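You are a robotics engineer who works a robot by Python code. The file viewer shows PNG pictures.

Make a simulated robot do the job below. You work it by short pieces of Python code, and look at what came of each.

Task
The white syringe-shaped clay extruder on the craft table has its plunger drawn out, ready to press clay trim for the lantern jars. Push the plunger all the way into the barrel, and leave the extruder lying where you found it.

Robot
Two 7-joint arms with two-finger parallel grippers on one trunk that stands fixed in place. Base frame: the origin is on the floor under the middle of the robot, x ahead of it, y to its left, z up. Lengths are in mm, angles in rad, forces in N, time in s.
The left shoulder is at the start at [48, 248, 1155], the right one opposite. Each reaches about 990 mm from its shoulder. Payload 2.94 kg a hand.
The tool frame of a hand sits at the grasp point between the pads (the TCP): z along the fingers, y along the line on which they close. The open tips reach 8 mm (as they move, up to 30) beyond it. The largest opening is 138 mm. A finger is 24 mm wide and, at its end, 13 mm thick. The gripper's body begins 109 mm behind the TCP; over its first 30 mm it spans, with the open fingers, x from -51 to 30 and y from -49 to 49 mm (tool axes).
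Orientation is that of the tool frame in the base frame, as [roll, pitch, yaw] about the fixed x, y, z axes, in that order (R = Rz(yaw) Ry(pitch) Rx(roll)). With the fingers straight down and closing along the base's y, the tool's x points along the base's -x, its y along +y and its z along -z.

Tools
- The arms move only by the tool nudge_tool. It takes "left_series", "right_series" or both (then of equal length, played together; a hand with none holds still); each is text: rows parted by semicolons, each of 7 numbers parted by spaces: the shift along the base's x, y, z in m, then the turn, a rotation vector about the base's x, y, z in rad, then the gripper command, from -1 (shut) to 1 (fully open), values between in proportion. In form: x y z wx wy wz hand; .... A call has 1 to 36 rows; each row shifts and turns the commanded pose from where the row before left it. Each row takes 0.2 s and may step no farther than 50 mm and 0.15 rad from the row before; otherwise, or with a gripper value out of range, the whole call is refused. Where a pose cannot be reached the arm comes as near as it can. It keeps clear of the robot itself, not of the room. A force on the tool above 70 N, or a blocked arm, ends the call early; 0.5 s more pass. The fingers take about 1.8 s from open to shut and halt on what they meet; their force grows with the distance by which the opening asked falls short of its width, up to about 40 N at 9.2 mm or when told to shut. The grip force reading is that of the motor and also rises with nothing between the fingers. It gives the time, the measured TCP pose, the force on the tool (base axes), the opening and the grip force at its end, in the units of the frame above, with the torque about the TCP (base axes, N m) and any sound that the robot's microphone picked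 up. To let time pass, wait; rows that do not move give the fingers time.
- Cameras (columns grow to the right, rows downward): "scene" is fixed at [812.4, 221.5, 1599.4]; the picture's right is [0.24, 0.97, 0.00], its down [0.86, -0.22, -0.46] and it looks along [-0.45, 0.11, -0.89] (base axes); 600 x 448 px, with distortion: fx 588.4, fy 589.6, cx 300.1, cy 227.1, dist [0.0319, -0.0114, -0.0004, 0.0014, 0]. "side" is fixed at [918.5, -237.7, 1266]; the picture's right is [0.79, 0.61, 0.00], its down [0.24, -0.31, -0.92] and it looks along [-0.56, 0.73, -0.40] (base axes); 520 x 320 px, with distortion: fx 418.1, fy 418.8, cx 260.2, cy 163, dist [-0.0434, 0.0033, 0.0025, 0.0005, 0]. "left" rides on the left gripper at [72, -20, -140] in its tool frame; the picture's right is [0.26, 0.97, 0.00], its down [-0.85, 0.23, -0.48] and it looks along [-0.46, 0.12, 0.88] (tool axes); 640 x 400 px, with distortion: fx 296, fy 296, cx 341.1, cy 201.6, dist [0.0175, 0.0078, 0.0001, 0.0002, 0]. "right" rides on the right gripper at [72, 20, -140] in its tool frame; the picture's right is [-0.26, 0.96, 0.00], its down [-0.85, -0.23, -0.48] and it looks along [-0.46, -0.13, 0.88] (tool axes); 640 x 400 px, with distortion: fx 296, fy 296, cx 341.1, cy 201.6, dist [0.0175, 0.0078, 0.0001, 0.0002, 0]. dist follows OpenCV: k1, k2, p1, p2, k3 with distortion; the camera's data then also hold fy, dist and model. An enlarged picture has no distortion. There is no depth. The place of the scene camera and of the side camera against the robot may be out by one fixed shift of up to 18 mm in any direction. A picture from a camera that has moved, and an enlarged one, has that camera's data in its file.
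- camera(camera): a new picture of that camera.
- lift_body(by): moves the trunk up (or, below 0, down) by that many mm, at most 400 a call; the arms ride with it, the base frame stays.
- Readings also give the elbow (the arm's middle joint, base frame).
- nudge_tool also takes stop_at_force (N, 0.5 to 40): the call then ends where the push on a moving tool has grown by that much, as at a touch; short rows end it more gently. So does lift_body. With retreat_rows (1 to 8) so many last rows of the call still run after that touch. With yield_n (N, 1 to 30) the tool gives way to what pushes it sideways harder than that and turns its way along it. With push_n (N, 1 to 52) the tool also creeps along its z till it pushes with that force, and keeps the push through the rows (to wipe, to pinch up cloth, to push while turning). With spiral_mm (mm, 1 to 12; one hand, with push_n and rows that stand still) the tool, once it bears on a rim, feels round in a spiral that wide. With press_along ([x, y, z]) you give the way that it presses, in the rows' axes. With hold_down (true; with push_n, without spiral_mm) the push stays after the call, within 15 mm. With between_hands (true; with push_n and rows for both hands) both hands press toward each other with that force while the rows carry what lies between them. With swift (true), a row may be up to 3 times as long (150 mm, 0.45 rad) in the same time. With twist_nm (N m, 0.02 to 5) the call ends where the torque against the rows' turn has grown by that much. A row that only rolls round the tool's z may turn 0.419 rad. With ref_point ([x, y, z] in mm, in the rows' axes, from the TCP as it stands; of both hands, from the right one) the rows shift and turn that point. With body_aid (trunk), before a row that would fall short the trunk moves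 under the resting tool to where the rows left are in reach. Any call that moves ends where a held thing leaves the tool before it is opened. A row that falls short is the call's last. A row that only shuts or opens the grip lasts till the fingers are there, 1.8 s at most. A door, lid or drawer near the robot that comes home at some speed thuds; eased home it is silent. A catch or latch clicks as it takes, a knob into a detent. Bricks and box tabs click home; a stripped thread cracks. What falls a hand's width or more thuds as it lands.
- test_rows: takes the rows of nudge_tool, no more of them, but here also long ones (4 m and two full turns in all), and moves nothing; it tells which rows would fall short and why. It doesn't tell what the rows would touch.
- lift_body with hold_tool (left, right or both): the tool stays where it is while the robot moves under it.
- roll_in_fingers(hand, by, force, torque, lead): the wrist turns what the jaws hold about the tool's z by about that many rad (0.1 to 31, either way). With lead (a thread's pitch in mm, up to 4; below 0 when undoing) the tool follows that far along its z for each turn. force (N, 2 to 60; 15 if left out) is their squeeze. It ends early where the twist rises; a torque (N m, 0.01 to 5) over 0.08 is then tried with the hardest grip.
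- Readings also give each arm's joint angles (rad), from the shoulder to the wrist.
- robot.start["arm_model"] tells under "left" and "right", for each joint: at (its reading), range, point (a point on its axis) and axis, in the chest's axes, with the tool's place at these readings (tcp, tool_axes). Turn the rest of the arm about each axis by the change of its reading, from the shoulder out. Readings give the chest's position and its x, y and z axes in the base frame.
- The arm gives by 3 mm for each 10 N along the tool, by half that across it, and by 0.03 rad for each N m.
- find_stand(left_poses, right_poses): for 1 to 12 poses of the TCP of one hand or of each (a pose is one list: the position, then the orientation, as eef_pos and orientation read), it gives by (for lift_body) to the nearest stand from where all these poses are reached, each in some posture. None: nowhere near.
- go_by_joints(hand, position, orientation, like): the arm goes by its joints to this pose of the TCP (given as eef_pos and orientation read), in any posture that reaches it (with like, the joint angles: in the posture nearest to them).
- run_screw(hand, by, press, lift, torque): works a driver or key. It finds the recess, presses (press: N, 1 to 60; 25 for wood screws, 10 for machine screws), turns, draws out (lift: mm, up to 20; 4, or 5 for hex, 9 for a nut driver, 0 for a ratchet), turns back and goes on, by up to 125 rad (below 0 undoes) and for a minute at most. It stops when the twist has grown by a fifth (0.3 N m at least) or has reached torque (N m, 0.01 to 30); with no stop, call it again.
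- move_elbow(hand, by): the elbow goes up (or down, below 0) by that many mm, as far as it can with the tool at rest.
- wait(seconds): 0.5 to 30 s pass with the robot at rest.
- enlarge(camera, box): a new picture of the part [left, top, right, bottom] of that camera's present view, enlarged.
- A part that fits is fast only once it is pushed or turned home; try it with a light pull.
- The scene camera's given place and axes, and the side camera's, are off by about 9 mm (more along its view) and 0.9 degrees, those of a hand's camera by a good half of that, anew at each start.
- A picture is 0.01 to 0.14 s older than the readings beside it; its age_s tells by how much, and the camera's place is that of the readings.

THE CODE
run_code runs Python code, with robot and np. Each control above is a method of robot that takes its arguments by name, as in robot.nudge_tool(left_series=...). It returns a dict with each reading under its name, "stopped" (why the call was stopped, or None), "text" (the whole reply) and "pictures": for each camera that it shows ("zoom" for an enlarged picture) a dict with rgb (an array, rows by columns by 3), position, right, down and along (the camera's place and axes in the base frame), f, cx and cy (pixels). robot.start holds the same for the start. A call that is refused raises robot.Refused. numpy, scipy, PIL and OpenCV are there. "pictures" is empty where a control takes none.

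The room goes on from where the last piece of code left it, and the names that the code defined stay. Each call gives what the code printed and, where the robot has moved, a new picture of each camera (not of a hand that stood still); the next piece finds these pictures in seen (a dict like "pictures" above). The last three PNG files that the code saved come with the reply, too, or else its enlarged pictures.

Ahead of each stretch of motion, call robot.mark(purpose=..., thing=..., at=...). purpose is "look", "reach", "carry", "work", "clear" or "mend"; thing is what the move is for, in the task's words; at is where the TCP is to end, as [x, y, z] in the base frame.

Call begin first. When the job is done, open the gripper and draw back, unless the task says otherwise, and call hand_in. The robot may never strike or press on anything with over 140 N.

Request:
begin()

```text
The code runs in /workdir/runs/start0.
t: 0.0
left_eef_pos: [483.5, 522.6, 968.8]
left_orientation: [3.14, 0.0, -3.139]
left_force: [-0.8, 0.3, 0.2]
left_torque: [0.01, -0.01, 0.02]
left_grip_width: 138.0
left_finger_force: 0.0
left_joint angles: [-0.426, 2.203, 0.328, 1.904, 2.07, -1.152, 0.37]
left_elbow: [150.9, 552.0, 1353.3]
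right_eef_pos: [587.9, 15.6, 999.5]
right_orientation: [-3.141, 0.0, -3.139]
right_force: [0.9, -0.8, 0.4]
right_torque: [0.0, 0.0, 0.01]
right_grip_width: 137.9
right_finger_force: 0.0
right_joint angles: [1.735, 0.606, -1.265, 1.293, -1.445, 1.642, -2.089]
right_elbow: [446.3, -302.2, 1226.7]
trunk travel left (down, up): [-325.0, 409.0]
chest position: [38.2, 0.6, 1154.4]
chest axes: [[0.9947, 0.0004, -0.1027], [-0.0004, 1.0, -0.0004], [0.1027, 0.0005, 0.9947]]
at 0 s; pictures: scene, right, left, side
```

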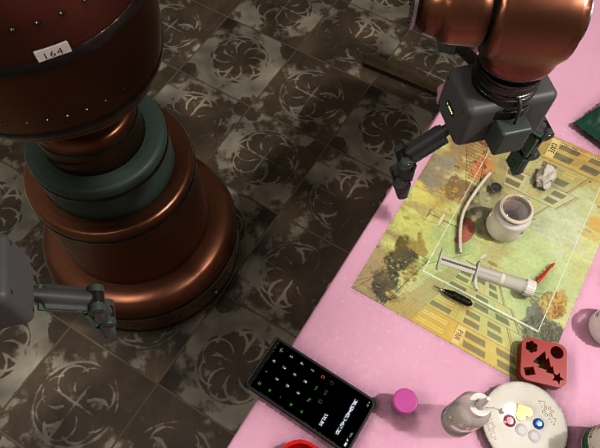

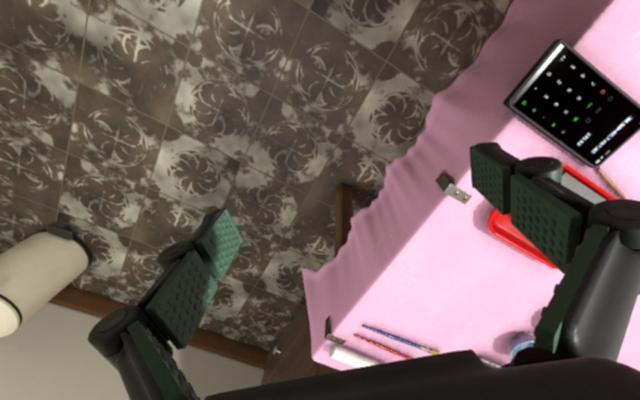

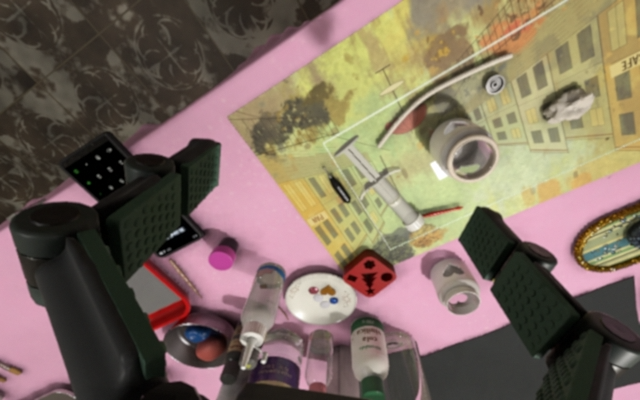

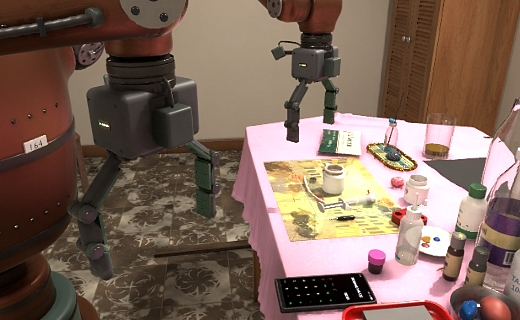

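```python
from PIL import Image
import cv2
print(robot.start.keys())
for k,v in robot.start['pictures'].items():
    print(k, {a:b for a,b in v.items() if a!='rgb'})
z1=robot.enlarge(camera='scene', box=[420,210,570,322])
z2=robot.enlarge(camera='left', box=[305,120,465,240])
z3=robot.enlarge(camera='side', box=[290,170,390,232])
for z in (z1,z2,z3):
    p=z['pictures']['zoom']; print({a:b for a,b in p.items() if a!='rgb'}, p['rgb'].shape)
```

```text
dict_keys(['stopped', 'text', 't', 'left_eef_pos', 'left_orientation', 'left_force', 'left_torque', 'left_grip_width', 'left_finger_force', 'left_joint angles', 'left_elbow', 'right_eef_pos', 'right_orientation', 'right_force', 'right_torque', 'right_grip_width', 'right_finger_force', 'right_joint angles', 'right_elbow', 'trunk travel left (down, up)', 'chest position', 'chest axes', 'pictures', 'arm_model'])
scene {'position': array([ 812.4,  221.5, 1599.4]), 'right': array([0.2446, 0.9696, 0.    ]), 'down': array([ 0.8591, -0.2167, -0.4637]), 'along': array([-0.4496,  0.1134, -0.886 ]), 'f': 588.4, 'cx': 300.1, 'cy': 227.1, 'fy': 589.6, 'dist': array([ 0.0319, -0.0114, -0.0004,  0.0014,  0.    ]), 'model': 'radial', 'age_s': 0.032}
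right {'position': array([ 516.4,   33.3, 1138.3]), 'right': array([ 0.2612,  0.9653, -0.0016]), 'down': array([ 0.8501, -0.2292,  0.474 ]), 'along': array([ 0.4572, -0.1251, -0.8805]), 'f': 296.0, 'cx': 341.1, 'cy': 201.6, 'fy': 296.0, 'dist': array([0.0175, 0.0078, 0.0001, 0.0002, 0.    ]), 'model': 'radial', 'age_s': 0.024}
left {'position': array([ 412.5,  503.7, 1107.1]), 'right': array([-0.262 ,  0.9651, -0.001 ]), 'down': array([0.849 , 0.231 , 0.4752]), 'along': array([ 0.4588,  0.1237, -0.8799]), 'f': 296.0, 'cx': 341.1, 'cy': 201.6, 'fy': 296.0, 'dist': array([0.0175, 0.0078, 0.0001, 0.0002, 0.    ]), 'model': 'radial', 'age_s': 0.045}
side {'position': array([ 918.5, -237.7, 1266. ]), 'right': array([0.7909, 0.6119, 0.    ]), 'down': array([ 0.2422, -0.313 , -0.9183]), 'along': array([-0.562 ,  0.7263, -0.3958]), 'f': 418.1, 'cx': 260.2, 'cy': 163.0, 'fy': 418.8, 'dist': array([-0.0434,  0.0033,  0.0025,  0.0005,  0.    ]), 'model': 'radial', 'age_s': 0.021}
{'position': array([ 812.4,  221.5, 1599.4]), 'right': array([0.2446, 0.9696, 0.    ]), 'down': array([ 0.8591, -0.2167, -0.4637]), 'along': array([-0.4496,  0.1134, -0.886 ]), 'f': 2356.8, 'cx': -475.7, 'cy': 68.1, 'age_s': 0.032} (447, 600, 3)
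{'position': array([ 412.5,  503.7, 1107.1]), 'right': array([-0.262 ,  0.9651, -0.001 ]), 'down': array([0.849 , 0.231 , 0.4752]), 'along': array([ 0.4588,  0.1237, -0.8799]), 'f': 980.1, 'cx': 175.2, 'cy': 269.7, 'age_s': 0.045} (397, 640, 3)
{'position': array([ 918.5, -237.7, 1266. ]), 'right': array([0.7909, 0.6119, 0.    ]), 'down': array([ 0.2422, -0.313 , -0.9183]), 'along': array([-0.562 ,  0.7263, -0.3958]), 'f': 2161.9, 'cx': -154.1, 'cy': -35.9, 'age_s': 0.021} (321, 520, 3)
at 0 s; pictures: 002_zoom.png, 003_zoom.png, 004_zoom.png
```

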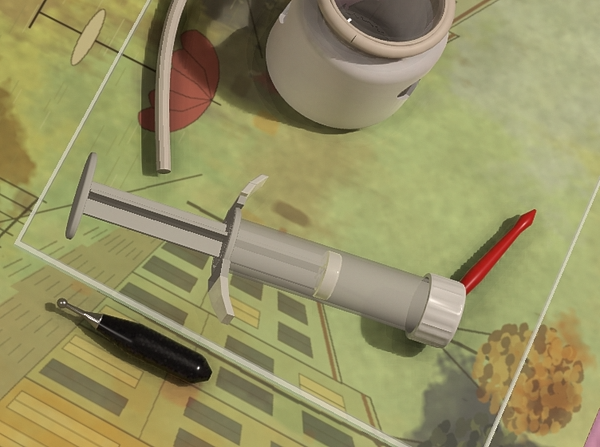

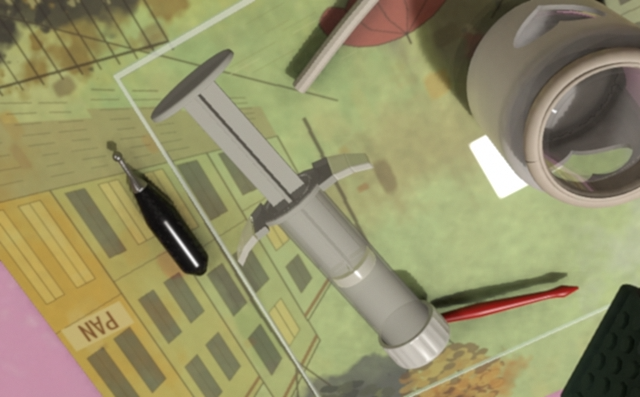

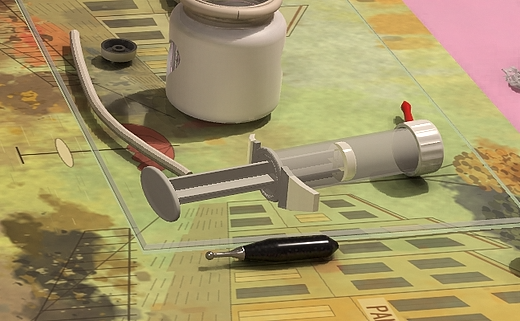

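```python
Z={'scene':z1['pictures']['zoom'],'left':z2['pictures']['zoom'],'side':z3['pictures']['zoom']}
def ray(p,u,v):
    if 'dist' in p and p['dist'] is not None:
        K=np.array([[p['f'],0,p['cx']],[0,p.get('fy',p['f']),p['cy']],[0,0,1]])
        x,y=cv2.undistortPoints(np.array([[[u,v]]],float),K,np.array(p['dist'],float))[0,0]
    else:
        x=(u-p['cx'])/p['f']; y=(v-p['cy'])/p['f']
    d=np.array(p['right'])*x+np.array(p['down'])*y+np.array(p['along'])
    return np.array(p['position'],float), d/np.linalg.norm(d)
def tri(obs):
    A=np.zeros((3,3));b=np.zeros(3);R=[]
    for p,u,v in obs:
        o,d=ray(p,u,v);M=np.eye(3)-np.outer(d,d);A+=M;b+=M@o;R.append((o,M))
    X=np.linalg.solve(A,b)
    return X,[round(float(np.linalg.norm(M@(X-o))),1) for o,M in R]
def onz(p,u,v,z):
    o,d=ray(p,u,v);return o+d*(z-o[2])/d[2]
def proj(p,X):
    q=np.array(X)-p['position'];x=q@p['right']/(q@p['along']);y=q@p['down']/(q@p['along'])
    if 'dist' in p:
        k1,k2,p1,p2,k3=p['dist'];r2=x*x+y*y;s=1+k1*r2+k2*r2*r2+k3*r2**3
        x,y=x*s+2*p1*x*y+p2*(r2+2*x*x),y*s+p1*(r2+2*y*y)+2*p2*x*y
    return np.array([p['cx']+p['f']*x,p['cy']+p.get('fy',p['f'])*y])
np.set_printoptions(precision=1,suppress=True)
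F={'thumb':[(81,195),(192,84),(159,194)],
'ball':[(62,302),(117,157),(209,256)],
'pen end':[(211,375),(203,273),(338,247)],
'red tip':[(535,209),(579,289),(404,100)],
'sheet corner':[(17,242),(117,76),(146,249)],
'piston':[(328,275),(353,268),(345,161)],
'cap':[(441,311),(417,338),(424,147)],
'flange':[(228,245),(292,203),(274,176)],
'rope end':[(165,170),(301,90),(188,178)]}
for k,v in F.items():
    o=[(Z[c],*uv) for c,uv in zip(['scene','left','side'],v)]
    print(k,*tri(o),'| s+l',*tri(o[:2]),'| l+side',*tri(o[1:]),'| s+side',*tri([o[0],o[2]]))
z4=robot.enlarge(camera='scene', box=[428,240,498,305])
z5=robot.enlarge(camera='side', box=[308,186,385,226])
z6=robot.enlarge(camera='left', box=[325,128,432,235])
```

```text
thumb [506.  526.9 783.7] [9.5, 9.7, 0.3] | s+l [506.  526.8 784.7] [9.6, 9.6] | l+side [507.2 533.3 782.1] [4.3, 4.3] | s+side [508.4 516.2 790. ] [3.0, 3.0]
ball [542.4 508.7 773.3] [10.1, 10.2, 0.3] | s+l [542.3 508.6 774.2] [10.1, 10.1] | l+side [543.8 515.3 771.8] [4.5, 4.5] | s+side [544.4 497.6 780.1] [3.3, 3.3]
pen end [582.  552.7 771.8] [9.6, 9.3, 0.8] | s+l [581.4 552.2 773.3] [9.4, 9.4] | l+side [583.3 559.5 770.2] [3.7, 3.7] | s+side [584.3 541.2 778.5] [3.1, 3.1]
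red tip [549.  693.2 778.7] [7.0, 7.6, 1.1] | s+l [548.5 691.6 782. ] [7.2, 7.2] | l+side [549.3 700.4 776.6] [3.1, 3.1] | s+side [551.9 683.2 782.9] [1.6, 1.6]
sheet corner [514.3 501.8 769.6] [10.4, 10.0, 0.5] | s+l [514.  501.7 770.1] [10.2, 10.2] | l+side [515.8 508.4 767.9] [4.2, 4.2] | s+side [516.7 490.8 777. ] [3.8, 3.8]
piston [558.9 603.8 785.7] [8.7, 8.5, 1.3] | s+l [558.1 602.8 788.3] [8.5, 8.5] | l+side [560.  610.8 783.8] [3.2, 3.2] | s+side [561.7 592.8 791.4] [2.9, 2.9]
cap [582.  638.5 785.7] [8.3, 7.9, 1.6] | s+l [580.9 637.2 788.1] [8.0, 8.0] | l+side [583.  645.8 783.9] [2.7, 2.7] | s+side [585.  627.2 791.6] [2.7, 2.7]
flange [539.  573.  784.8] [9.5, 9.7, 1.2] | s+l [538.5 572.2 788.1] [9.5, 9.5] | l+side [540.4 580.2 782.7] [4.1, 4.1] | s+side [541.3 562.1 790.3] [3.2, 3.2]
rope end [500.5 564.9 774.5] [9.1, 10.0, 1.3] | s+l [500.7 564.1 778.9] [9.4, 9.4] | l+side [501.8 571.6 772.2] [4.9, 4.9] | s+side [502.  555.2 778.9] [2.9, 2.9]
at 0 s; pictures: 005_zoom.png, 006_zoom.png, 007_zoom.png
```

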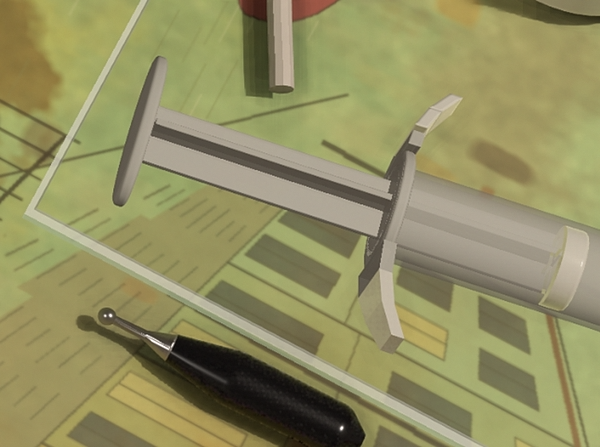

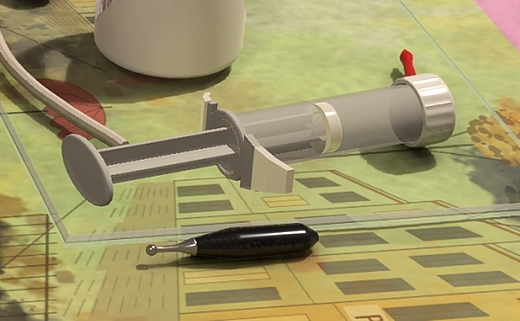

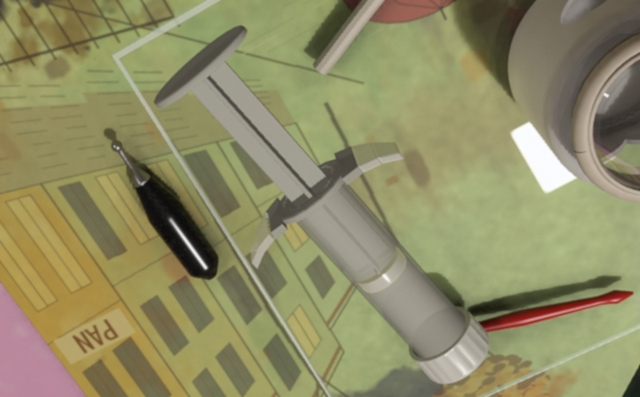

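```python
from scipy.spatial.transform import Rotation as Rot
np.set_printoptions(precision=3,suppress=True)
import json
print(robot.start['arm_model'])
a=np.array([583-507.2,645.8-533.3,0]);a/=np.linalg.norm(a);print(a,np.degrees(np.arctan2(a[1],a[0])))
up=np.array([0,0,1.]);n=np.cross(up,a)
def Rtilt(t):  # t: tilt from straight down, toward +a (rad); camera on -a side
    z=-up*np.cos(t)+a*np.sin(t); y=n; x=np.cross(y,z)
    return np.c_[x,y,z]
def rpy(R): return Rot.from_matrix(R).as_euler('xyz').tolist()
T=np.array([507.2,533.3,783]);G=np.array([555,602,783.])
for tl in (0,-10,-20):
  for tr in (45,55,65):
    Rl=Rtilt(np.radians(tl));Rr=Rtilt(np.radians(tr))
    pl=G-Rl[:,2]*18
    pr=[T-a*25-Rr[:,2]*30,T+a*58-Rr[:,2]*30]
    try:
        r=robot.find_stand(left_poses=[list(pl)+rpy(Rl)],right_poses=[list(p)+rpy(Rr) for p in pr])
        print(tl,tr,r['text'])
    except Exception as e: print(tl,tr,e)
robot.enlarge(camera='side', box=[50,120,250,290]);
robot.enlarge(camera='side', box=[255,20,375,150]);
robot.enlarge(camera='scene', box=[380,40,580,210]);
```

```text
{'left': {'at': [-0.42621, 2.20348, 0.32742, 1.90398, 2.07014, -1.15192, 0.36984], 'range': [[-1.15192, 2.96706], [-0.40143, 2.56563], [-2.56563, 2.56563], [0.03491, 2.51327], [-2.86234, 2.86234], [-2.00713, 2.00713], [-3.00197, 3.00197]], 'point': [[19.5, 174.5, 0.1], [10.5, 247.8, 2.0], [25.6, 339.3, 65.3], [92.2, 550.8, 208.6], [204.9, 538.1, 189.0], [437.4, 521.9, 117.0], [443.1, 521.9, 62.3]], 'axis': [[0.0002, -0.9552, -0.2959], [0.9107, 0.1224, -0.3946], [-0.1347, -0.8149, -0.5637], [-0.077, 0.5758, -0.814], [-0.8895, 0.3291, 0.3169], [-0.3585, -0.9328, -0.0376], [-0.103, -0.0005, 0.9947]], 'slides': [False, False, False, False, False, False, False], 'tcp': [463.9, 522.0, -138.6], 'tool_axes': [[-0.9947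, -0.001, -0.103], [-0.0011, 1.0, 0.0004], [0.103, 0.0005, -0.9947]]}, 'right': {'at': [1.73398, 0.60528, -1.26536, 1.29311, -1.44531, 1.6427, -2.08829], 'range': [[-1.15192, 2.96706], [-0.40143, 2.56563], [-2.56563, 2.56563], [0.03491, 2.51327], [-2.86234, 2.86234], [-2.00713, 2.00713], [-3.00197, 3.00197]], 'point': [[19.5, -175.4, 0.0], [41.1, -241.9, 24.2], [146.8, -269.0, 50.9], [400.8, -301.5, 114.9], [480.8, -221.3, 135.2], [537.7, 14.8, 158.1], [543.3, 14.8, 103.4]], 'axis': [[-0.0001, -0.9555, 0.2951], [0.1629, -0.2912, -0.9427], [0.941, -0.2413, 0.2372], [-0.2446, -0.0006, 0.9696], [0.4828, 0.8672, 0.1223], [-0.8649, 0.4941, -0.0888], [0.1023, 0.0004, -0.9948]], 'slides': [False, False, False, False, False, False, False], 'tcp': [564.0, 14.9, -97.6], 'tool_axes': [[-0.9948, -0.0008, -0.1023], [-0.0008, 1.0, 0.0004], [0.1023, 0.0004, -0.9948]]}}
[0.559 0.829 0.   ] 56.02878594534311
0 45 by: None
0 55 by: None
0 65 by: -200.0
-10 45 by: None
-10 55 by: None
-10 65 by: -200.0
-20 45 by: None
-20 55 by: None
-20 65 by: -200.0
at 0 s; pictures: scene, side, 017_zoom.png, 018_zoom.png, 019_zoom.png
```

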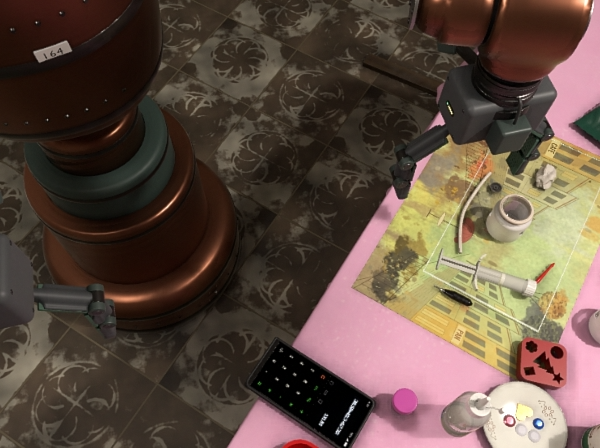

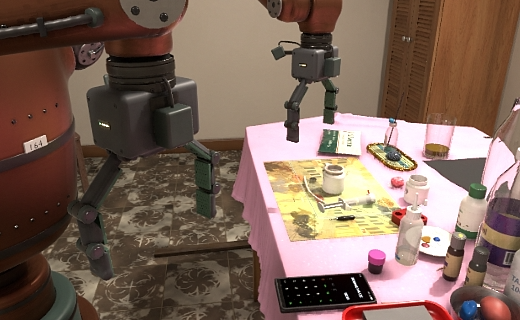

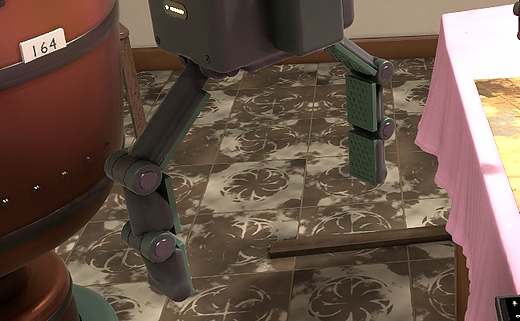

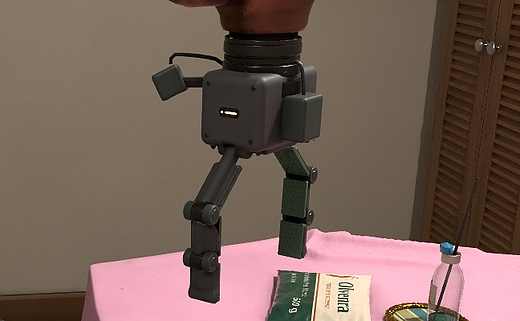

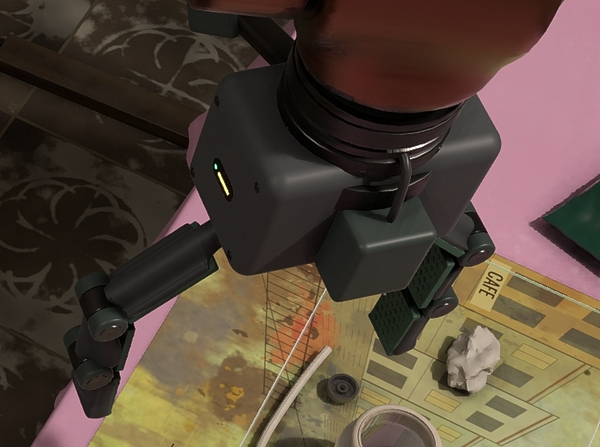

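```python
S=robot.start
def pose(r,h): return np.array(r[h+'_eef_pos'],float), Rot.from_euler('xyz',r[h+'_orientation']).as_matrix()
def fmt(rows): return '; '.join(' '.join('%.5f'%x for x in r) for r in rows)
def series(poses,grips,p0,R0):
    rows=[];p,R=p0,R0
    for (q,Q),g in zip(poses,grips):
        rows.append(list((q-p)/1000)+list(Rot.from_matrix(Q@R.T).as_rotvec())+[g]);p,R=q,Q
    return rows
pl0,Rl0=pose(S,'left');pr0,Rr0=pose(S,'right')
Rl=Rtilt(0)
for tr in (75,90):
  Rr=Rot.from_rotvec(-n*np.radians(tr)).as_matrix()@Rr0
  for back,lift in ((0,90),(60,90),(100,90),(140,90)):
    d=-a*back+up*lift
    L=[(G+up*18+d,Rl),(G+up*18+d,Rl)]
    Rp=[(T+d-a*25-Rr[:,2]*30,Rr),(T+d+a*65-Rr[:,2]*30,Rr)]
    r=robot.test_rows(left_series=fmt(series(L,[0,0],pl0,Rl0)),right_series=fmt(series(Rp,[-1,-1],pr0,Rr0)))
    print(tr,back,lift,Rr[:,2],r['text'])
f1=robot.enlarge(camera='left', box=[130,120,250,220])['pictures']['zoom']
f2=robot.enlarge(camera='left', box=[445,195,565,295])['pictures']['zoom']
```

```text
75 0 90 [ 0.54   0.801 -0.259] right hand would fall short: row 2 (row 2: joint 2, 7 at its end (1 is at the shoulder); short by 20.0 mm and 0.0 rad; the last pose is in reach with the trunk moved by -100.0 mm; with body_aid the robot looks for a place from which the rows are in reach)
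75 60 90 [ 0.54   0.801 -0.259] every row is in reach
75 100 90 [ 0.54   0.801 -0.259] every row is in reach
75 140 90 [ 0.54   0.801 -0.259] every row is in reach
90 0 90 [ 0.559  0.829 -0.   ] right hand would fall short: row 2 (row 2: joint 2 at its end (1 is at the shoulder); short by 41.0 mm and 0.0 rad; the last pose is in reach with the trunk moved by -100.0 mm; with body_aid the robot looks for a place from which the rows are in reach)
90 60 90 [ 0.559  0.829 -0.   ] every row is in reach
90 100 90 [ 0.559  0.829 -0.   ] every row is in reach
90 140 90 [ 0.559  0.829 -0.   ] every row is in reach
at 0 s; pictures: scene, side, 029_zoom.png, 030_zoom.png
```

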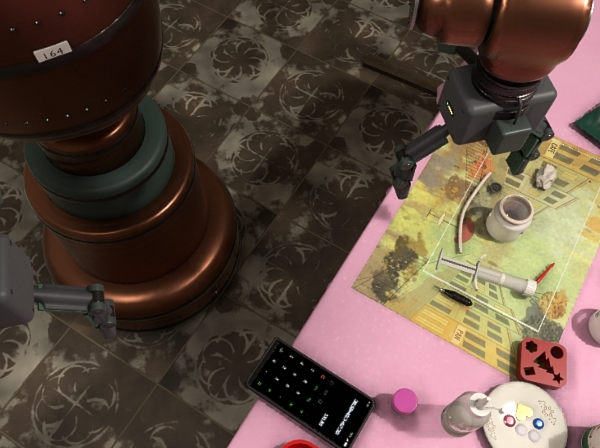

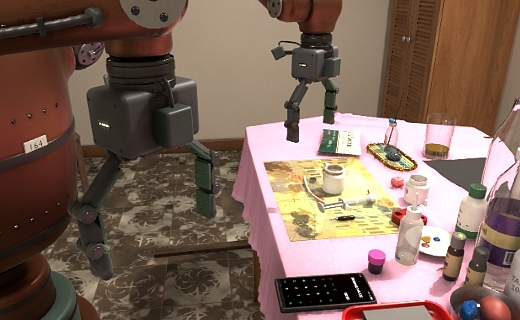

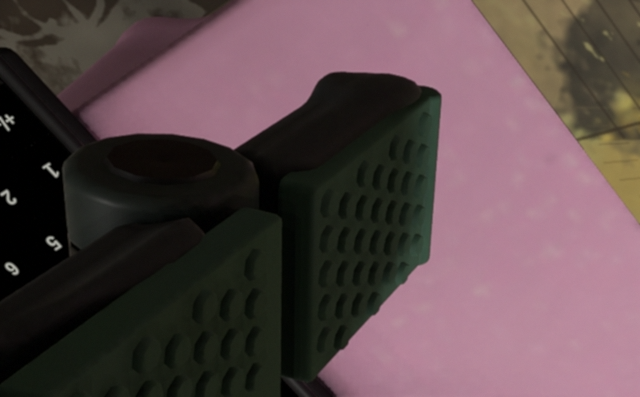

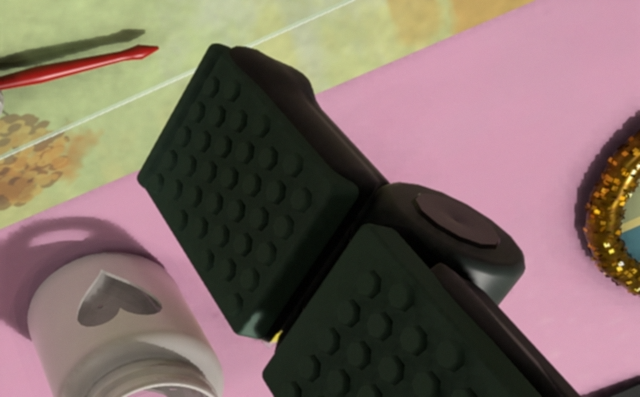

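```python
np.set_printoptions(precision=1,suppress=True)
def tool2base(p,R,x): return p+R@np.array(x,float)
for pic,y,obs in ((f1,-69,[(441,92),(430,262)]),(f2,69,[(213,43),(137,178)])):
    for x,o in zip((12,-12),obs):
        X=tool2base(pl0,Rl0,[x,y,8]);print(x,y,proj(pic,X),o)
        oo,d=ray(pic,*o);ot=Rl0.T@(oo-pl0);dt=Rl0.T@d
        print('  on y-plane',ot+dt*(y-ot[1])/dt[1],' on z=8',ot+dt*(8-ot[2])/dt[2])
print('cam in tool',Rl0.T@(f1['position']-pl0))
PL=S['pictures']['left']
for k,uv,z in [('jar top centre',(473,159),768+58),('edge1',(200,95),768),('edge2',(330,25),768),('tablet corner',(107,131),775),('pink pot',(222,258),800),('spray top',(252,362),900),('red die',(370,273),790),('jar2',(461,300),820),('wing+',(404,157),783),('wing-',(366,200),783)]:
    print(k,onz(PL,*uv,z))
print(tri([(PL,473,159),(S['pictures']['scene'],517,209),(S['pictures']['side'],333,169)]))
print(tri([(PL,473,159),(S['pictures']['side'],333,169)]))
print(onz(Z['left'],372,165,785),onz(Z['left'],241,264,785))
```

```text
12 -69 [414.9  80.6] (441, 92)
  on y-plane [  7.1 -69.   18.3]  on z=8 [ 11.4 -65.7   8. ]
-12 -69 [403.6 246.5] (430, 262)
  on y-plane [-20.  -69.   19.4]  on z=8 [-13.4 -65.3   8. ]
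12 69 [165.9  31.7] (213, 43)
  on y-plane [16.6 69.  -3.2]  on z=8 [12.1 76.3  8. ]
-12 69 [ 93.9 166.9] (137, 178)
  on y-plane [-5.9 69.  -3.1]  on z=8 [-12.2  76.2   8. ]
cam in tool [  71.   -18.5 -138.3]
jar top centre [478.  657.4 826. ]
edge1 [502.7 369.3 768. ]
edge2 [402.4 489.3 768. ]
tablet corner [567.8 274.8 775. ]
pink pot [694.6 418.3 800. ]
spray top [742.2 490.3 900. ]
red die [676.7 617.  790. ]
jar2 [664.2 737.4 820. ]
wing+ [506.3 603.7 783. ]
wing- [571.2 578.5 783. ]
(array([472.9, 645. , 833.2]), [7.9, 5.1, 3.1])
(array([472.6, 650.1, 831.7]), [5.1, 5.1])
[521.7 605.  785. ] [571.7 572.  785. ]
at 0 s; pictures: none, as the robot has not moved
```

```python
def ease(N): return (1-np.cos(np.pi*np.arange(1,N+1)/N))/2
def interp(p0,R0,p1,R1,ss):
    w=Rot.from_matrix(R1@R0.T).as_rotvec()
    return [(p0+(p1-p0)*s,Rot.from_rotvec(w*s).as_matrix()@R0) for s in ss]
def gcmd(w): return -1+2*w/138
Z0=dict(Z); Z0.update(scene2=z4['pictures']['zoom'],side2=z5['pictures']['zoom'],left2=z6['pictures']['zoom'])
P1=np.array([556.,599,868])
N=12
rows=series(interp(pl0,Rl0,P1,Rl,ease(N)),[gcmd(50)]*N,pl0,Rl0)
print(robot.test_rows(left_series=fmt(rows))['text'])
robot.mark(purpose='reach',thing='barrel of the clay extruder',at=P1.tolist())
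r1=robot.nudge_tool(left_series=fmt(rows));print(r1['text'])
```

```text
every row is in reach
t: 2.9
left_eef_pos: [559.0, 601.6, 867.0]
left_orientation: [3.14, 0.002, -2.166]
left_force: [0.0, -0.5, -0.5]
left_torque: [0.02, 0.02, -0.03]
left_grip_width: 50.6
left_finger_force: 0.0
left_joint angles: [-1.086, 2.464, 0.571, 1.384, 2.328, -0.946, 0.972]
left_elbow: [263.2, 509.1, 1308.2]
right_eef_pos: [587.7, 15.2, 999.6]
right_orientation: [-3.141, -0.001, -3.139]
right_force: [0.6, -0.1, -0.9]
right_torque: [0.01, 0.0, -0.01]
right_grip_width: 137.9
right_finger_force: 0.2
right_joint angles: [1.733, 0.606, -1.265, 1.293, -1.445, 1.642, -2.089]
right_elbow: [446.3, -302.2, 1226.7]
left joints allow a turn about the tool's z of: [4.014, -2.094]
trunk travel left (down, up): [-325.0, 409.0]
chest position: [38.1, 0.7, 1154.6]
chest axes: [[0.9947, -0.0001, -0.1025], [0.0, 1.0, -0.0005], [0.1025, 0.0005, 0.9947]]
at 3 s; pictures: scene, left, side
```

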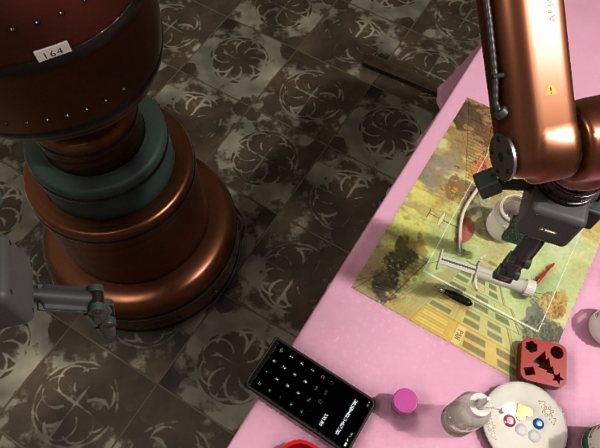

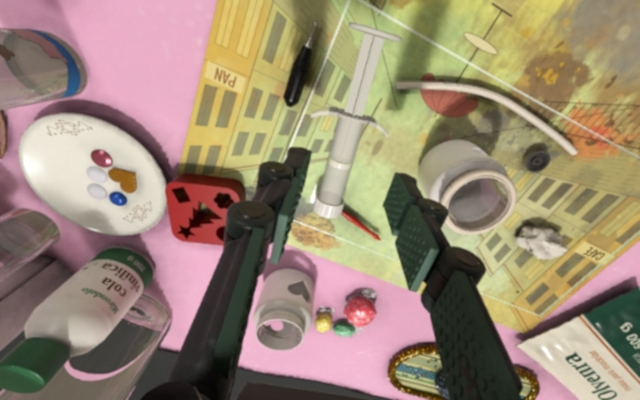

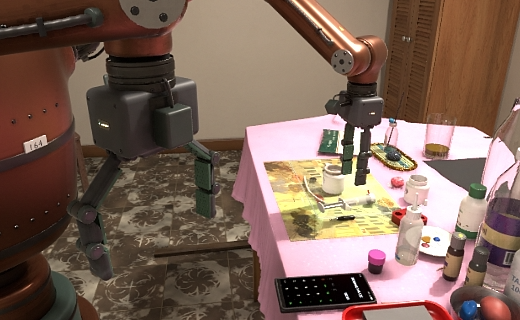

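```python
SEEN1=dict(seen)
e1=robot.enlarge(camera='left', box=[270,0,430,130])
e2=robot.enlarge(camera='left', box=[270,125,430,250])
e3=robot.enlarge(camera='side', box=[305,150,395,228])
print(e1['text']); print({k:v for k,v in e1['pictures']['zoom'].items() if k!='rgb'})
```

```text
3.09 times; it has an f, cx and cy of its own
{'position': array([ 532.8,  529.4, 1006.8]), 'right': array([-0.9,  0.3,  0. ]), 'down': array([0.3, 0.8, 0.5]), 'along': array([ 0.2,  0.5, -0.9]), 'f': 915.2, 'cx': 292.6, 'cy': 617.4, 'age_s': 0.014}
at 3 s; pictures: 035_zoom.png, 036_zoom.png, 037_zoom.png
```

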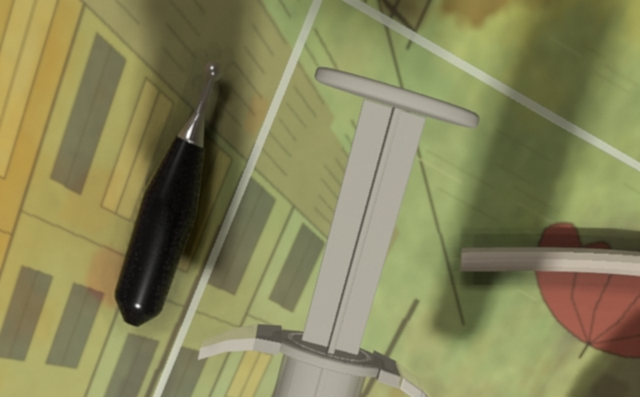

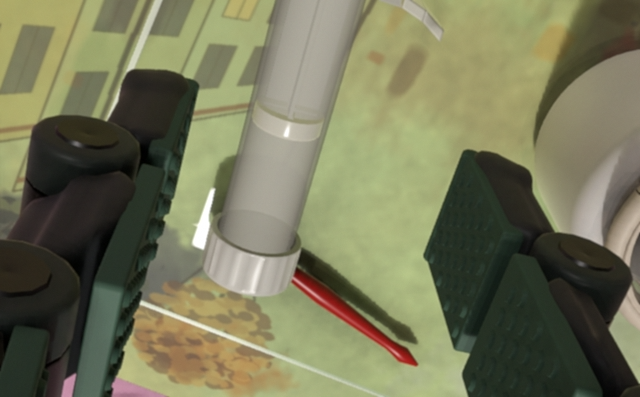

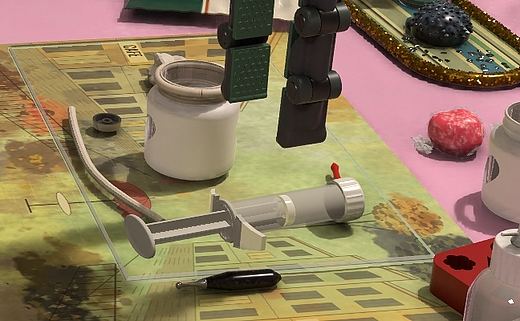

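```python
from scipy.optimize import least_squares
import glob
E1,E2,E3=[e['pictures']['zoom'] for e in (e1,e2,e3)]
pl1,Rl1=pose(r1,'left')
now=robot.camera(camera='left');print(now['text'])
im=Image.open(sorted(glob.glob('018_zoom.png')+glob.glob('*/018_zoom.png'))[0]);print(im.info)
print('cam in tool now',Rl1.T@(E1['position']-pl1))
g1=robot.enlarge(camera='side', box=[325,150,385,200])['pictures']['zoom']
g2=robot.enlarge(camera='scene', box=[470,220,560,300])['pictures']['zoom']
g3=robot.enlarge(camera='left', box=[300,95,400,160])['pictures']['zoom']
```

```text
taken
{}
cam in tool now [  74.2  -18.6 -140. ]
at 3 s; pictures: 039_zoom.png, 040_zoom.png, 041_zoom.png
```

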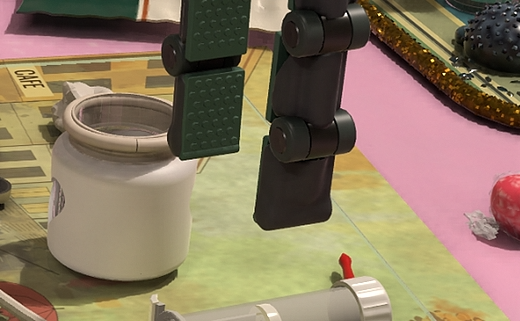

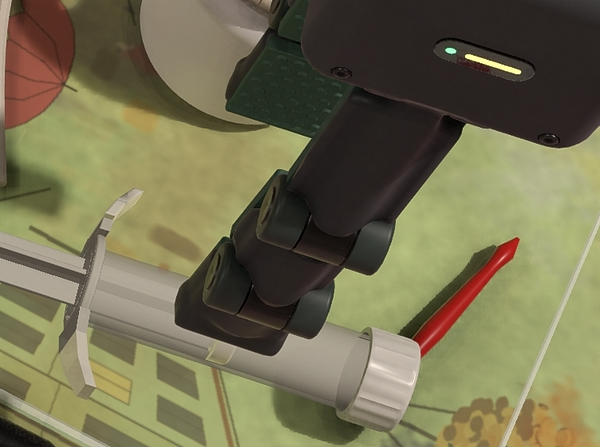

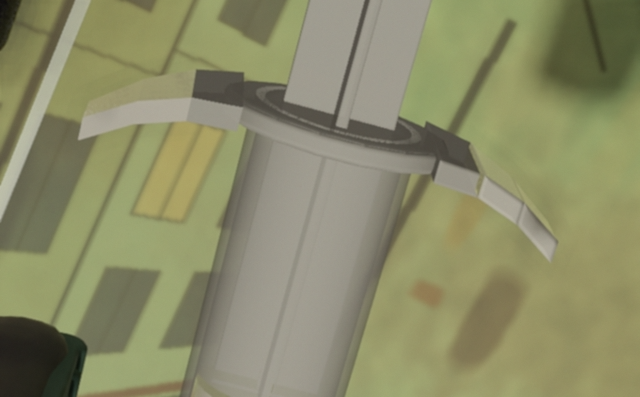

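```python
def camR(p): 
    M=np.c_[p['right'],p['down'],p['along']]; U,_,V=np.linalg.svd(M); return U@V
mount={}
for h,(p0,R0) in (('left',(pl0,Rl0)),('right',(pr0,Rr0))):
    P=S['pictures'][h]; mount[h]=(R0.T@(P['position']-p0),R0.T@camR(P))
def toolpose(p,h):
    R=camR(p)@mount[h][1].T; return p['position']-R@mount[h][0],R
pl1,Rl1=toolpose(E1,'left');print(pl1,np.degrees(rpy(Rl1)))
def corr(p,d):
    R=camR(p); q=dict(p); R2=R@Rot.from_rotvec(d[3:]).as_matrix()
    q['position']=p['position']+R@d[:3]; q['right'],q['down'],q['along']=R2.T; return q
obs=[]  # (name, cam, pic, u, v, sigma)
for k,v in F.items():
    sg={'thumb':2,'ball':1,'pen end':3,'red tip':1.5,'sheet corner':2,'piston':4,'cap':5,'flange':3,'rope end':4}[k]
    for c,uv in zip(['scene','left','side'],v): obs.append((k,c,Z[c],*uv,sg))
obs+=[('ball','left',E1,213,70,1),('red tip','left',E2,417,364,1.5),('rope end','left',E1,461,260,4),('thumb','left',E1,397,97,2),('pen end','left',E1,134,324,3),('flange','left',g3,338,128,5),('piston','left',E2,288,122,4),('cap','left',E2,252,257,5),('sheet corner','left',E1,327,-12,4),
('red tip','side',g1,342,253,2.5),('red tip','scene',g2,519,237,2),('ball','scene',Z0['scene2'],107,316,1.5),('ball','side',Z0['side2'],151,250,1.2),
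('wingP','left',g3,552,261,2.5),('wingP','scene',g2,143,191,3),('wingP','left',Z0['left2'],403,158,2.5),('wingP','side',g1,155,294,3),
('wingM','left',g3,79,139,2.5),('wingM','scene',g2,96,387,3),('wingM','left',Z0['left2'],254,267,2.5),('wingM','side',Z0['side2'],293,171,3)]
names=sorted(set(o[0] for o in obs))
X0=np.array([tri([(o[2],o[3],o[4]) for o in obs if o[0]==k])[0] for k in names])
# finger features: cam,pic,(pose),x,ysign,width,which,u,v,sig
fo=[('left',f1,(pl0,Rl0),12,-1,138,0,441,92,3),('left',f1,(pl0,Rl0),-12,-1,138,0,430,262,3),('left',f2,(pl0,Rl0),12,1,138,0,213,43,3),('left',f2,(pl0,Rl0),-12,1,138,0,137,178,3),
('left',E2,(pl1,Rl1),12,1,50.6,1,464,150,2),('left',E2,(pl1,Rl1),-12,1,50.6,1,423,257,2),('left',E2,(pl1,Rl1),12,-1,50.6,1,199,82,2),
('side',g1,(pl1,Rl1),12,1,50.6,1,181,160,2),('side',g1,(pl1,Rl1),-12,1,50.6,1,239,152,2),('scene',g2,(pl1,Rl1),12,1,50.6,1,225,110,2)]
ci={'left':0,'scene':1,'side':2}
def res(x,show=False):
    D=x[:18].reshape(3,6);e=x[18:20];dw=x[20];X=x[21:].reshape(-1,3);r=[]
    for k,c,p,u,v,sg in obs:
        d=(proj(corr(p,D[ci[c]]),X[names.index(k)])-(u,v));r+=list(d/sg)
        if show: print(k,c,d)
    for c,p,(tp,tR),fx,ys,w,wi,u,v,sg in fo:
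        d=(proj(corr(p,D[ci[c]]),tp+tR@np.array([fx,ys*(w/2+dw),e[wi]]))-(u,v));r+=list(d/sg)
        if show: print('finger',c,d)
    r+=list(D[0,:3]/3.5)+list(D[0,3:]/0.007)
    for j in (1,2): r+=list(D[j,:3]/10)+list(D[j,3:]/0.012)
    r+=[(e[0]-8)/1,(e[1]-29)/3,dw/1]
    return np.array(r)
sol=least_squares(res,np.r_[np.zeros(18),8,29,0,X0.ravel()],loss='soft_l1',x_scale='jac')
res(sol.x,True)
D=sol.x[:18].reshape(3,6);print(D[:,:3],np.degrees(D[:,3:]),sol.x[18:21])
cov=np.linalg.inv(sol.jac.T@sol.jac);sd=np.sqrt(np.diag(cov))
XP={k:x for k,x in zip(names,sol.x[21:].reshape(-1,3))}
for k,s in zip(names,sd[21:].reshape(-1,3)): print(k,XP[k],s)
print(sd[18:21])
```

```text
[556.8 599.4 868.8] [ 179.7    0.2 -124. ]
thumb scene [0.  0.2]
thumb left [-0.8  1.4]
thumb side [0.5 0.9]
ball scene [0.1 0.6]
ball left [-0.4  0.1]
ball side [ 0.4 -0.3]
pen end scene [-0.3  0.7]
pen end left [ 0.9 -0.4]
pen end side [-1.5 -0.5]
red tip scene [ 0.2 -0.1]
red tip left [-0.1 -0.1]
red tip side [-0.1  0.5]
sheet corner scene [1.1 0. ]
sheet corner left [0.4 0.2]
sheet corner side [-1.3  0.3]
piston scene [1.4 0.5]
piston left [1.5 0.5]
piston side [-1.7 -0.2]
cap scene [0.1 0.6]
cap left [ 0.9 -0.3]
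cap side [-3.4  0.3]
flange scene [-0.1 -1. ]
flange left [-0.2 -4.2]
flange side [-3.3 -0.5]
rope end scene [-0.2  0.9]
rope end left [-1.4 -1.5]
rope end side [ 0.7 -1.1]
ball left [0.3 0. ]
red tip left [-0.1  0.6]
rope end left [0.3 0.9]
thumb left [ 1.6 -0. ]
pen end left [-0.7  0.3]
flange left [-5.5  2.9]
piston left [-0.7 -1.4]
cap left [-1.3  0.9]
sheet corner left [-1.2 -1.4]
red tip side [ 0.3 -0.2]
red tip scene [-0.9 -0.1]
ball scene [-0.1 -0.6]
ball side [-0.1  0.3]
wingP left [-0.  -0.7]
wingP scene [ 0.4 -0.7]
wingP left [0.8 0.3]
wingP side [1.6 0.3]
wingM left [ 0.1 -0.8]
wingM scene [-0.4  0.4]
wingM left [2.9 1.4]
wingM side [0.3 0. ]
finger left [0.7 1.6]
finger left [-0.5 -0.8]
finger left [-1.8 -0.1]
finger left [-1.1  1.1]
finger left [ 0.4 -1.1]
finger left [ 0.8 -1.1]
finger left [-0.6  0.4]
finger side [ 0.9 -0.2]
finger side [-0.3 -0.9]
finger scene [-0.3 -0.2]
[[-4.8 -2.4  2.1]
 [11.9  4.8  7.2]
 [ 4.7  1.3 -1. ]] [[-0.2 -0.   0.3]
 [-0.5  0.3 -0.7]
 [-0.2  0.2  0.1]] [ 7.7 29.2  0.4]
ball [550.  513.3 767.5] [0.4 0.6 1.5]
cap [589.4 645.  778.1] [1.  1.6 2.8]
flange [545.4 578.4 777.4] [0.8 0.8 2.2]
pen end [589.5 557.8 765.4] [0.7 0.8 2. ]
piston [566.4 610.2 778.4] [0.8 1.2 2.4]
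red tip [556.5 701.6 769.7] [0.4 0.9 1.8]
rope end [507.8 570.1 767.6] [0.8 1.  2.5]
sheet corner [521.4 506.6 763.5] [0.6 0.7 1.8]
thumb [513.6 531.6 777.3] [0.6 0.5 1.8]
wingM [574.4 568.1 782. ] [0.4 0.5 1.7]
wingP [524.4 601.4 782.6] [0.4 0.6 1.8]
[1.  1.2 0.3]
at 3 s; pictures: none, as the robot has not moved
```

```python
C=lambda p,c: corr(p,D[ci[c]])
zc=777.7
E1c,E2c,g3c=C(E1,'left'),C(E2,'left'),C(g3,'left')
t1,t2=onz(E1c,315,73,zc),onz(E1c,479,121,zc);print('disc',t1,t2,np.linalg.norm(t1-t2),(t1+t2)/2)
b1,b2=onz(g3c,222,250,zc),onz(g3c,378,280,zc);print('barrel',np.linalg.norm(b1-b2),(b1+b2)/2)
c1,c2=onz(E2c,222,213,zc),onz(E2c,299,228,zc);print('barrel end',np.linalg.norm(c1-c2),(c1+c2)/2)
k1,k2=onz(E2c,205,268,zc),onz(E2c,294,280,zc);print('cap',np.linalg.norm(k1-k2),(k1+k2)/2)
A=(c1+c2)/2-(t1+t2)/2;A/=np.linalg.norm(A);print(np.degrees(np.arctan2(A[1],A[0])))
a=A.copy();n=np.cross(up,a)
Tc=XP['thumb']
def an(X): d=X-Tc; return np.array([d@a,d@n,X[2]])
for k in XP: print(k,an(XP[k]))
print('barrel mid',an((b1+b2)/2),an((c1+c2)/2))
# disc outline in side view
sc=C(Z0['side2'],'side')
for uv in [(74,134),(62,147),(100,205),(113,190),(70,180),(100,150)]:
    o,d=ray(sc,*uv);X=o+d*((Tc-o)@a)/(d@a);print(uv,an(X))
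print('jar',an(tri([(C(PL,'left'),473,159),(C(S['pictures']['scene'],'scene'),517,209),(C(S['pictures']['side'],'side'),333,169)])[0]))
print('red near cap',an(onz(E2c,297,277,769)))
print('piston front', an(onz(E2c,284,140,zc+10)), 'cap start',an(onz(E2c,253,253,zc+13)),'cap end',an(onz(E2c,250,295,zc+13)))
```

```text
disc [529.2 521.5 777.7] [498.4 541.7 777.7] 36.86013785412901 [513.8 531.6 777.7]
barrel 20.304562960828115 [554.5 593.  777.7]
barrel end 21.283460360103863 [582.9 635.2 777.7]
cap 25.093675988910398 [591.6 650.  777.7]
56.3181917332165
ball [  4.9 -40.4 767.5]
cap [136.4  -0.2 778.1]
flange [ 56.6  -0.5 777.4]
pen end [ 63.9 -48.6 765.4]
piston [ 94.7  -0.4 778.4]
red tip [165.2  58.6 769.7]
rope end [ 28.8  26.2 767.6]
sheet corner [-16.5 -20.3 763.5]
thumb [  0.    0.  777.3]
wingM [ 64.1 -30.3 782. ]
wingP [ 64.   29.8 782.6]
barrel mid [ 73.8   0.  777.7] [124.6  -0.2 777.7]
(74, 134) [  0.   10.7 786.6]
(62, 147) [ -0.   19.1 777. ]
(100, 205) [ -0.  -11.7 770.2]
(113, 190) [ -0.  -20.1 780.8]
(70, 180) [ -0.   11.5 767.6]
(100, 150) [  0.   -9.  790.6]
jar [ 81.8  95.8 823.9]
red near cap [144.5  15.2 769. ]
piston front [ 96.3  -0.8 787.7] cap start [127.7  -1.1 790.7] cap end [140.4   1.1 790.7]
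at 3 s; pictures: none, as the robot has not moved
```

```python
Rl=Rtilt(0)
Gp=Tc+a*84; Gp[2]=798
N=8
rows=series(interp(pl1,Rl1,Gp,Rl,ease(N)),[gcmd(50)]*N,pl1,Rl1)
print(Gp,robot.test_rows(left_series=fmt(rows))['text'])
robot.mark(purpose='reach',thing='barrel of the clay extruder',at=Gp.tolist())
r2=robot.nudge_tool(left_series=fmt(rows));print(r2['text'])
p,R=pose(r2,'left');print(an(p))
ok=r2['stopped'] is None and np.linalg.norm(p-Gp)<4 and np.linalg.norm(r2['left_force'])<4
if ok:
    r3=robot.nudge_tool(left_series=fmt([[0]*6+[gcmd(13)]]*3));print(r3['text'])
```

```text
[560.2 601.5 798. ] left hand would fall short: row 5, 6, 7 (row 5: joint 1, 2 at its end (1 is at the shoulder); short by 6.0 mm and 0.0 rad; another posture of the arm reaches the last pose; with body_aid the robot looks for a place from which the rows are in reach)
t: 5.1
left_eef_pos: [558.2, 598.3, 823.2]
left_orientation: [-3.137, 0.001, -2.158]
left_force: [-0.3, -0.6, 0.0]
left_torque: [0.01, -0.03, 0.03]
left_grip_width: 50.6
left_finger_force: 0.0
left_joint angles: [-1.155, 2.552, 0.499, 1.346, 2.456, -0.831, 0.906]
left_elbow: [292.2, 494.0, 1292.7]
left hand out of reach, approached as far as the arm can: row 5 (row 5: joint 1, 2 at its end (1 is at the shoulder); short by 4.0 mm and 0.0 rad)
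right_eef_pos: [588.1, 15.1, 999.3]
right_orientation: [-3.14, -0.001, -3.139]
right_force: [0.3, 0.9, 0.6]
right_torque: [0.01, 0.01, 0.01]
right_grip_width: 137.9
right_finger_force: 0.0
right_joint angles: [1.735, 0.606, -1.265, 1.293, -1.445, 1.644, -2.089]
right_elbow: [446.3, -302.2, 1226.7]
left joints allow a turn about the tool's z of: [3.84, -2.094]
trunk travel left (down, up): [-325.0, 409.0]
chest position: [37.8, -0.7, 1152.9]
chest axes: [[0.9946, -0.0001, -0.1037], [0.0, 1.0, -0.0005], [0.1037, 0.0005, 0.9946]]
[ 80.2  -0.1 823.2]
at 5 s; pictures: scene, left, side
```

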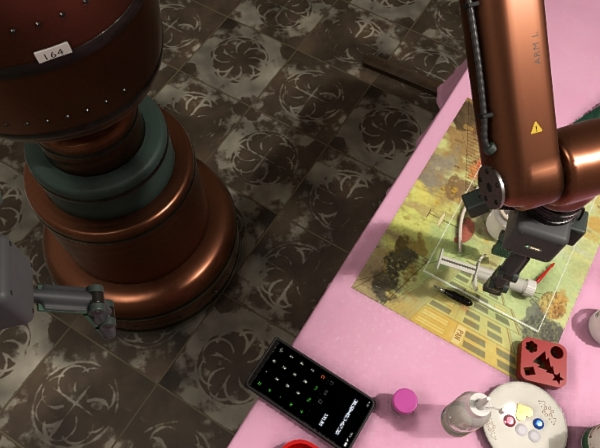

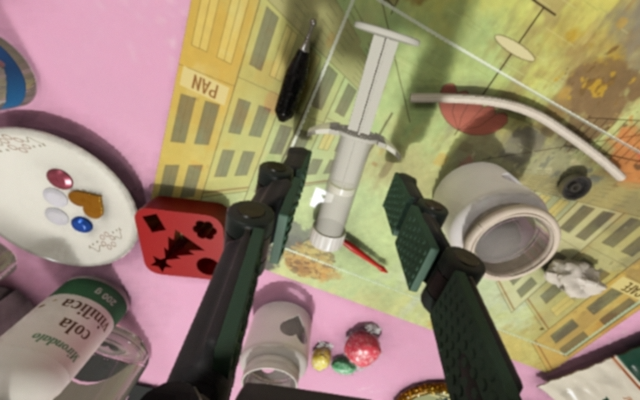

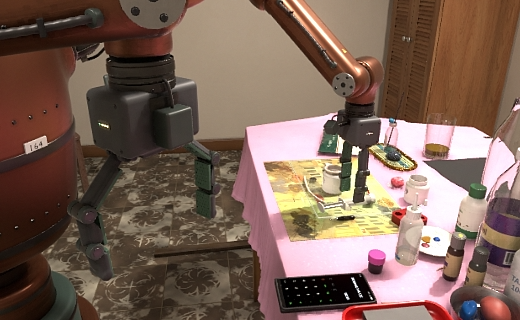

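```python
robot.mark(purpose='reach',thing='barrel of the clay extruder',at=Gp.tolist())
r3=robot.lift_body(by=-80,hold_tool='left');print(r3['text'])
c=robot.camera(camera='left');p,R=toolpose(c['pictures']['left'],'left');print(p,an(p))
rows=series(interp(p,R,Gp,Rl,ease(5)),[gcmd(50)]*5,p,R)
print(robot.test_rows(left_series=fmt(rows))['text'])
```

```text
t: 7.0
left_eef_pos: [558.5, 598.3, 825.3]
left_orientation: [-3.137, 0.004, -2.159]
left_force: [0.5, -0.4, 0.4]
left_torque: [-0.01, 0.03, 0.03]
left_grip_width: 50.6
left_finger_force: 0.1
left_joint angles: [-0.74, 2.433, 0.311, 1.515, 2.389, -0.934, 0.963]
left_elbow: [264.3, 508.0, 1265.1]
right_eef_pos: [588.1, 15.8, 919.6]
right_orientation: [-3.141, 0.0, -3.139]
right_force: [0.4, -0.2, -0.4]
right_torque: [-0.01, -0.01, 0.02]
right_grip_width: 137.9
right_finger_force: 0.0
right_joint angles: [1.754, 0.635, -1.185, 1.393, -1.492, 1.693, -2.009]
right_elbow: [472.6, -313.7, 1134.4]
trunk travel left (down, up): [-245.0, 489.0]
chest position: [61.3, 0.8, 1075.0]
chest axes: [[0.9853, -0.0001, -0.1707], [0.0, 1.0, -0.0005], [0.1707, 0.0005, 0.9853]]
[557.3 598.  825.3] [ 79.5   0.5 825.3]
every row is in reach
at 7 s; pictures: scene, right, side
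```

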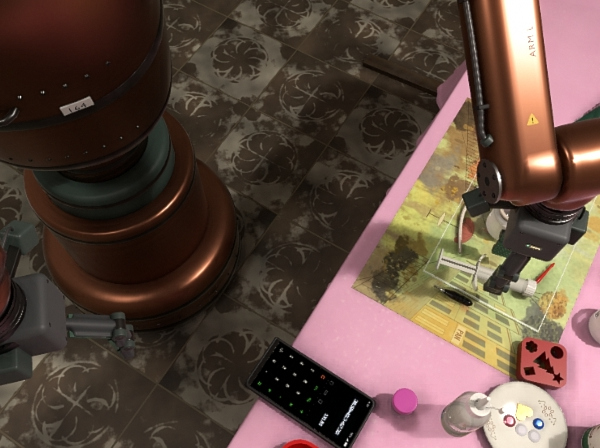

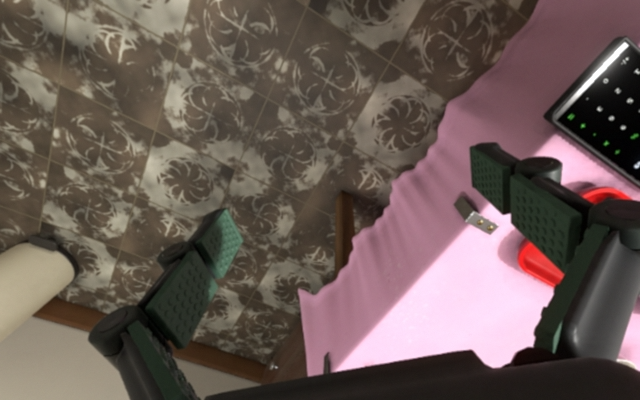

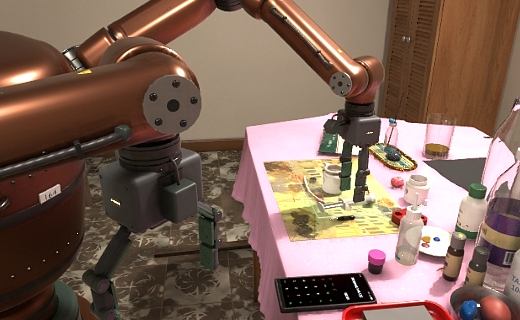

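```python
robot.mark(purpose='reach',thing='barrel of the clay extruder',at=Gp.tolist())
r4=robot.nudge_tool(left_series=fmt(rows));
p,R=pose(r4,'left');print(r4['stopped'],p,an(p),r4['left_force'])
ok=r4['stopped'] is None and np.linalg.norm(p-Gp)<4 and np.linalg.norm(r4['left_force'])<4
if ok:
    r5=robot.nudge_tool(left_series=fmt([[0]*6+[gcmd(13)]]*3));print(r5['text'])
    h1=robot.enlarge(camera='left', box=[250,20,470,160])['pictures']['zoom']
    h2=robot.enlarge(camera='left', box=[250,140,470,280])['pictures']['zoom']
    h3=robot.enlarge(camera='side', box=[305,170,395,228])['pictures']['zoom']
```

```text
None [560.9 602.2 796.7] [ 85.   -0.2 796.7] [0.5, 0.3, -0.4]
t: 10.1
left_eef_pos: [560.7, 602.2, 797.1]
left_orientation: [-3.14, -0.001, -2.166]
left_force: [-0.4, -1.0, 0.7]
left_mean force: [0.0, -0.07, 0.22]
left_torque: [-0.03, -0.01, 0.0]
left_grip_width: 21.3
left_finger_force: 31.4
left_joint angles: [-0.885, 2.393, 0.459, 1.487, 2.3, -0.937, 0.995]
left_elbow: [266.6, 518.4, 1242.1]
right_eef_pos: [588.4, 16.0, 919.5]
right_orientation: [-3.141, -0.001, -3.139]
right_force: [-0.1, 0.0, -0.4]
right_mean force: [-0.06, 0.11, 0.24]
right_torque: [0.02, -0.01, -0.02]
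right_grip_width: 137.9
right_finger_force: 0.0
right_joint angles: [1.752, 0.634, -1.187, 1.389, -1.492, 1.693, -2.011]
right_elbow: [473.5, -307.3, 1133.0]
left joints allow a turn about the tool's z of: [4.014, -2.094]
trunk travel left (down, up): [-245.0, 489.0]
chest position: [61.1, 0.8, 1075.1]
chest axes: [[0.9854, -0.0001, -0.1705], [0.0001, 1.0, -0.0004], [0.1705, 0.0004, 0.9854]]
at 10 s; pictures: scene, left, side, 051_zoom.png, 052_zoom.png, 053_zoom.png
```

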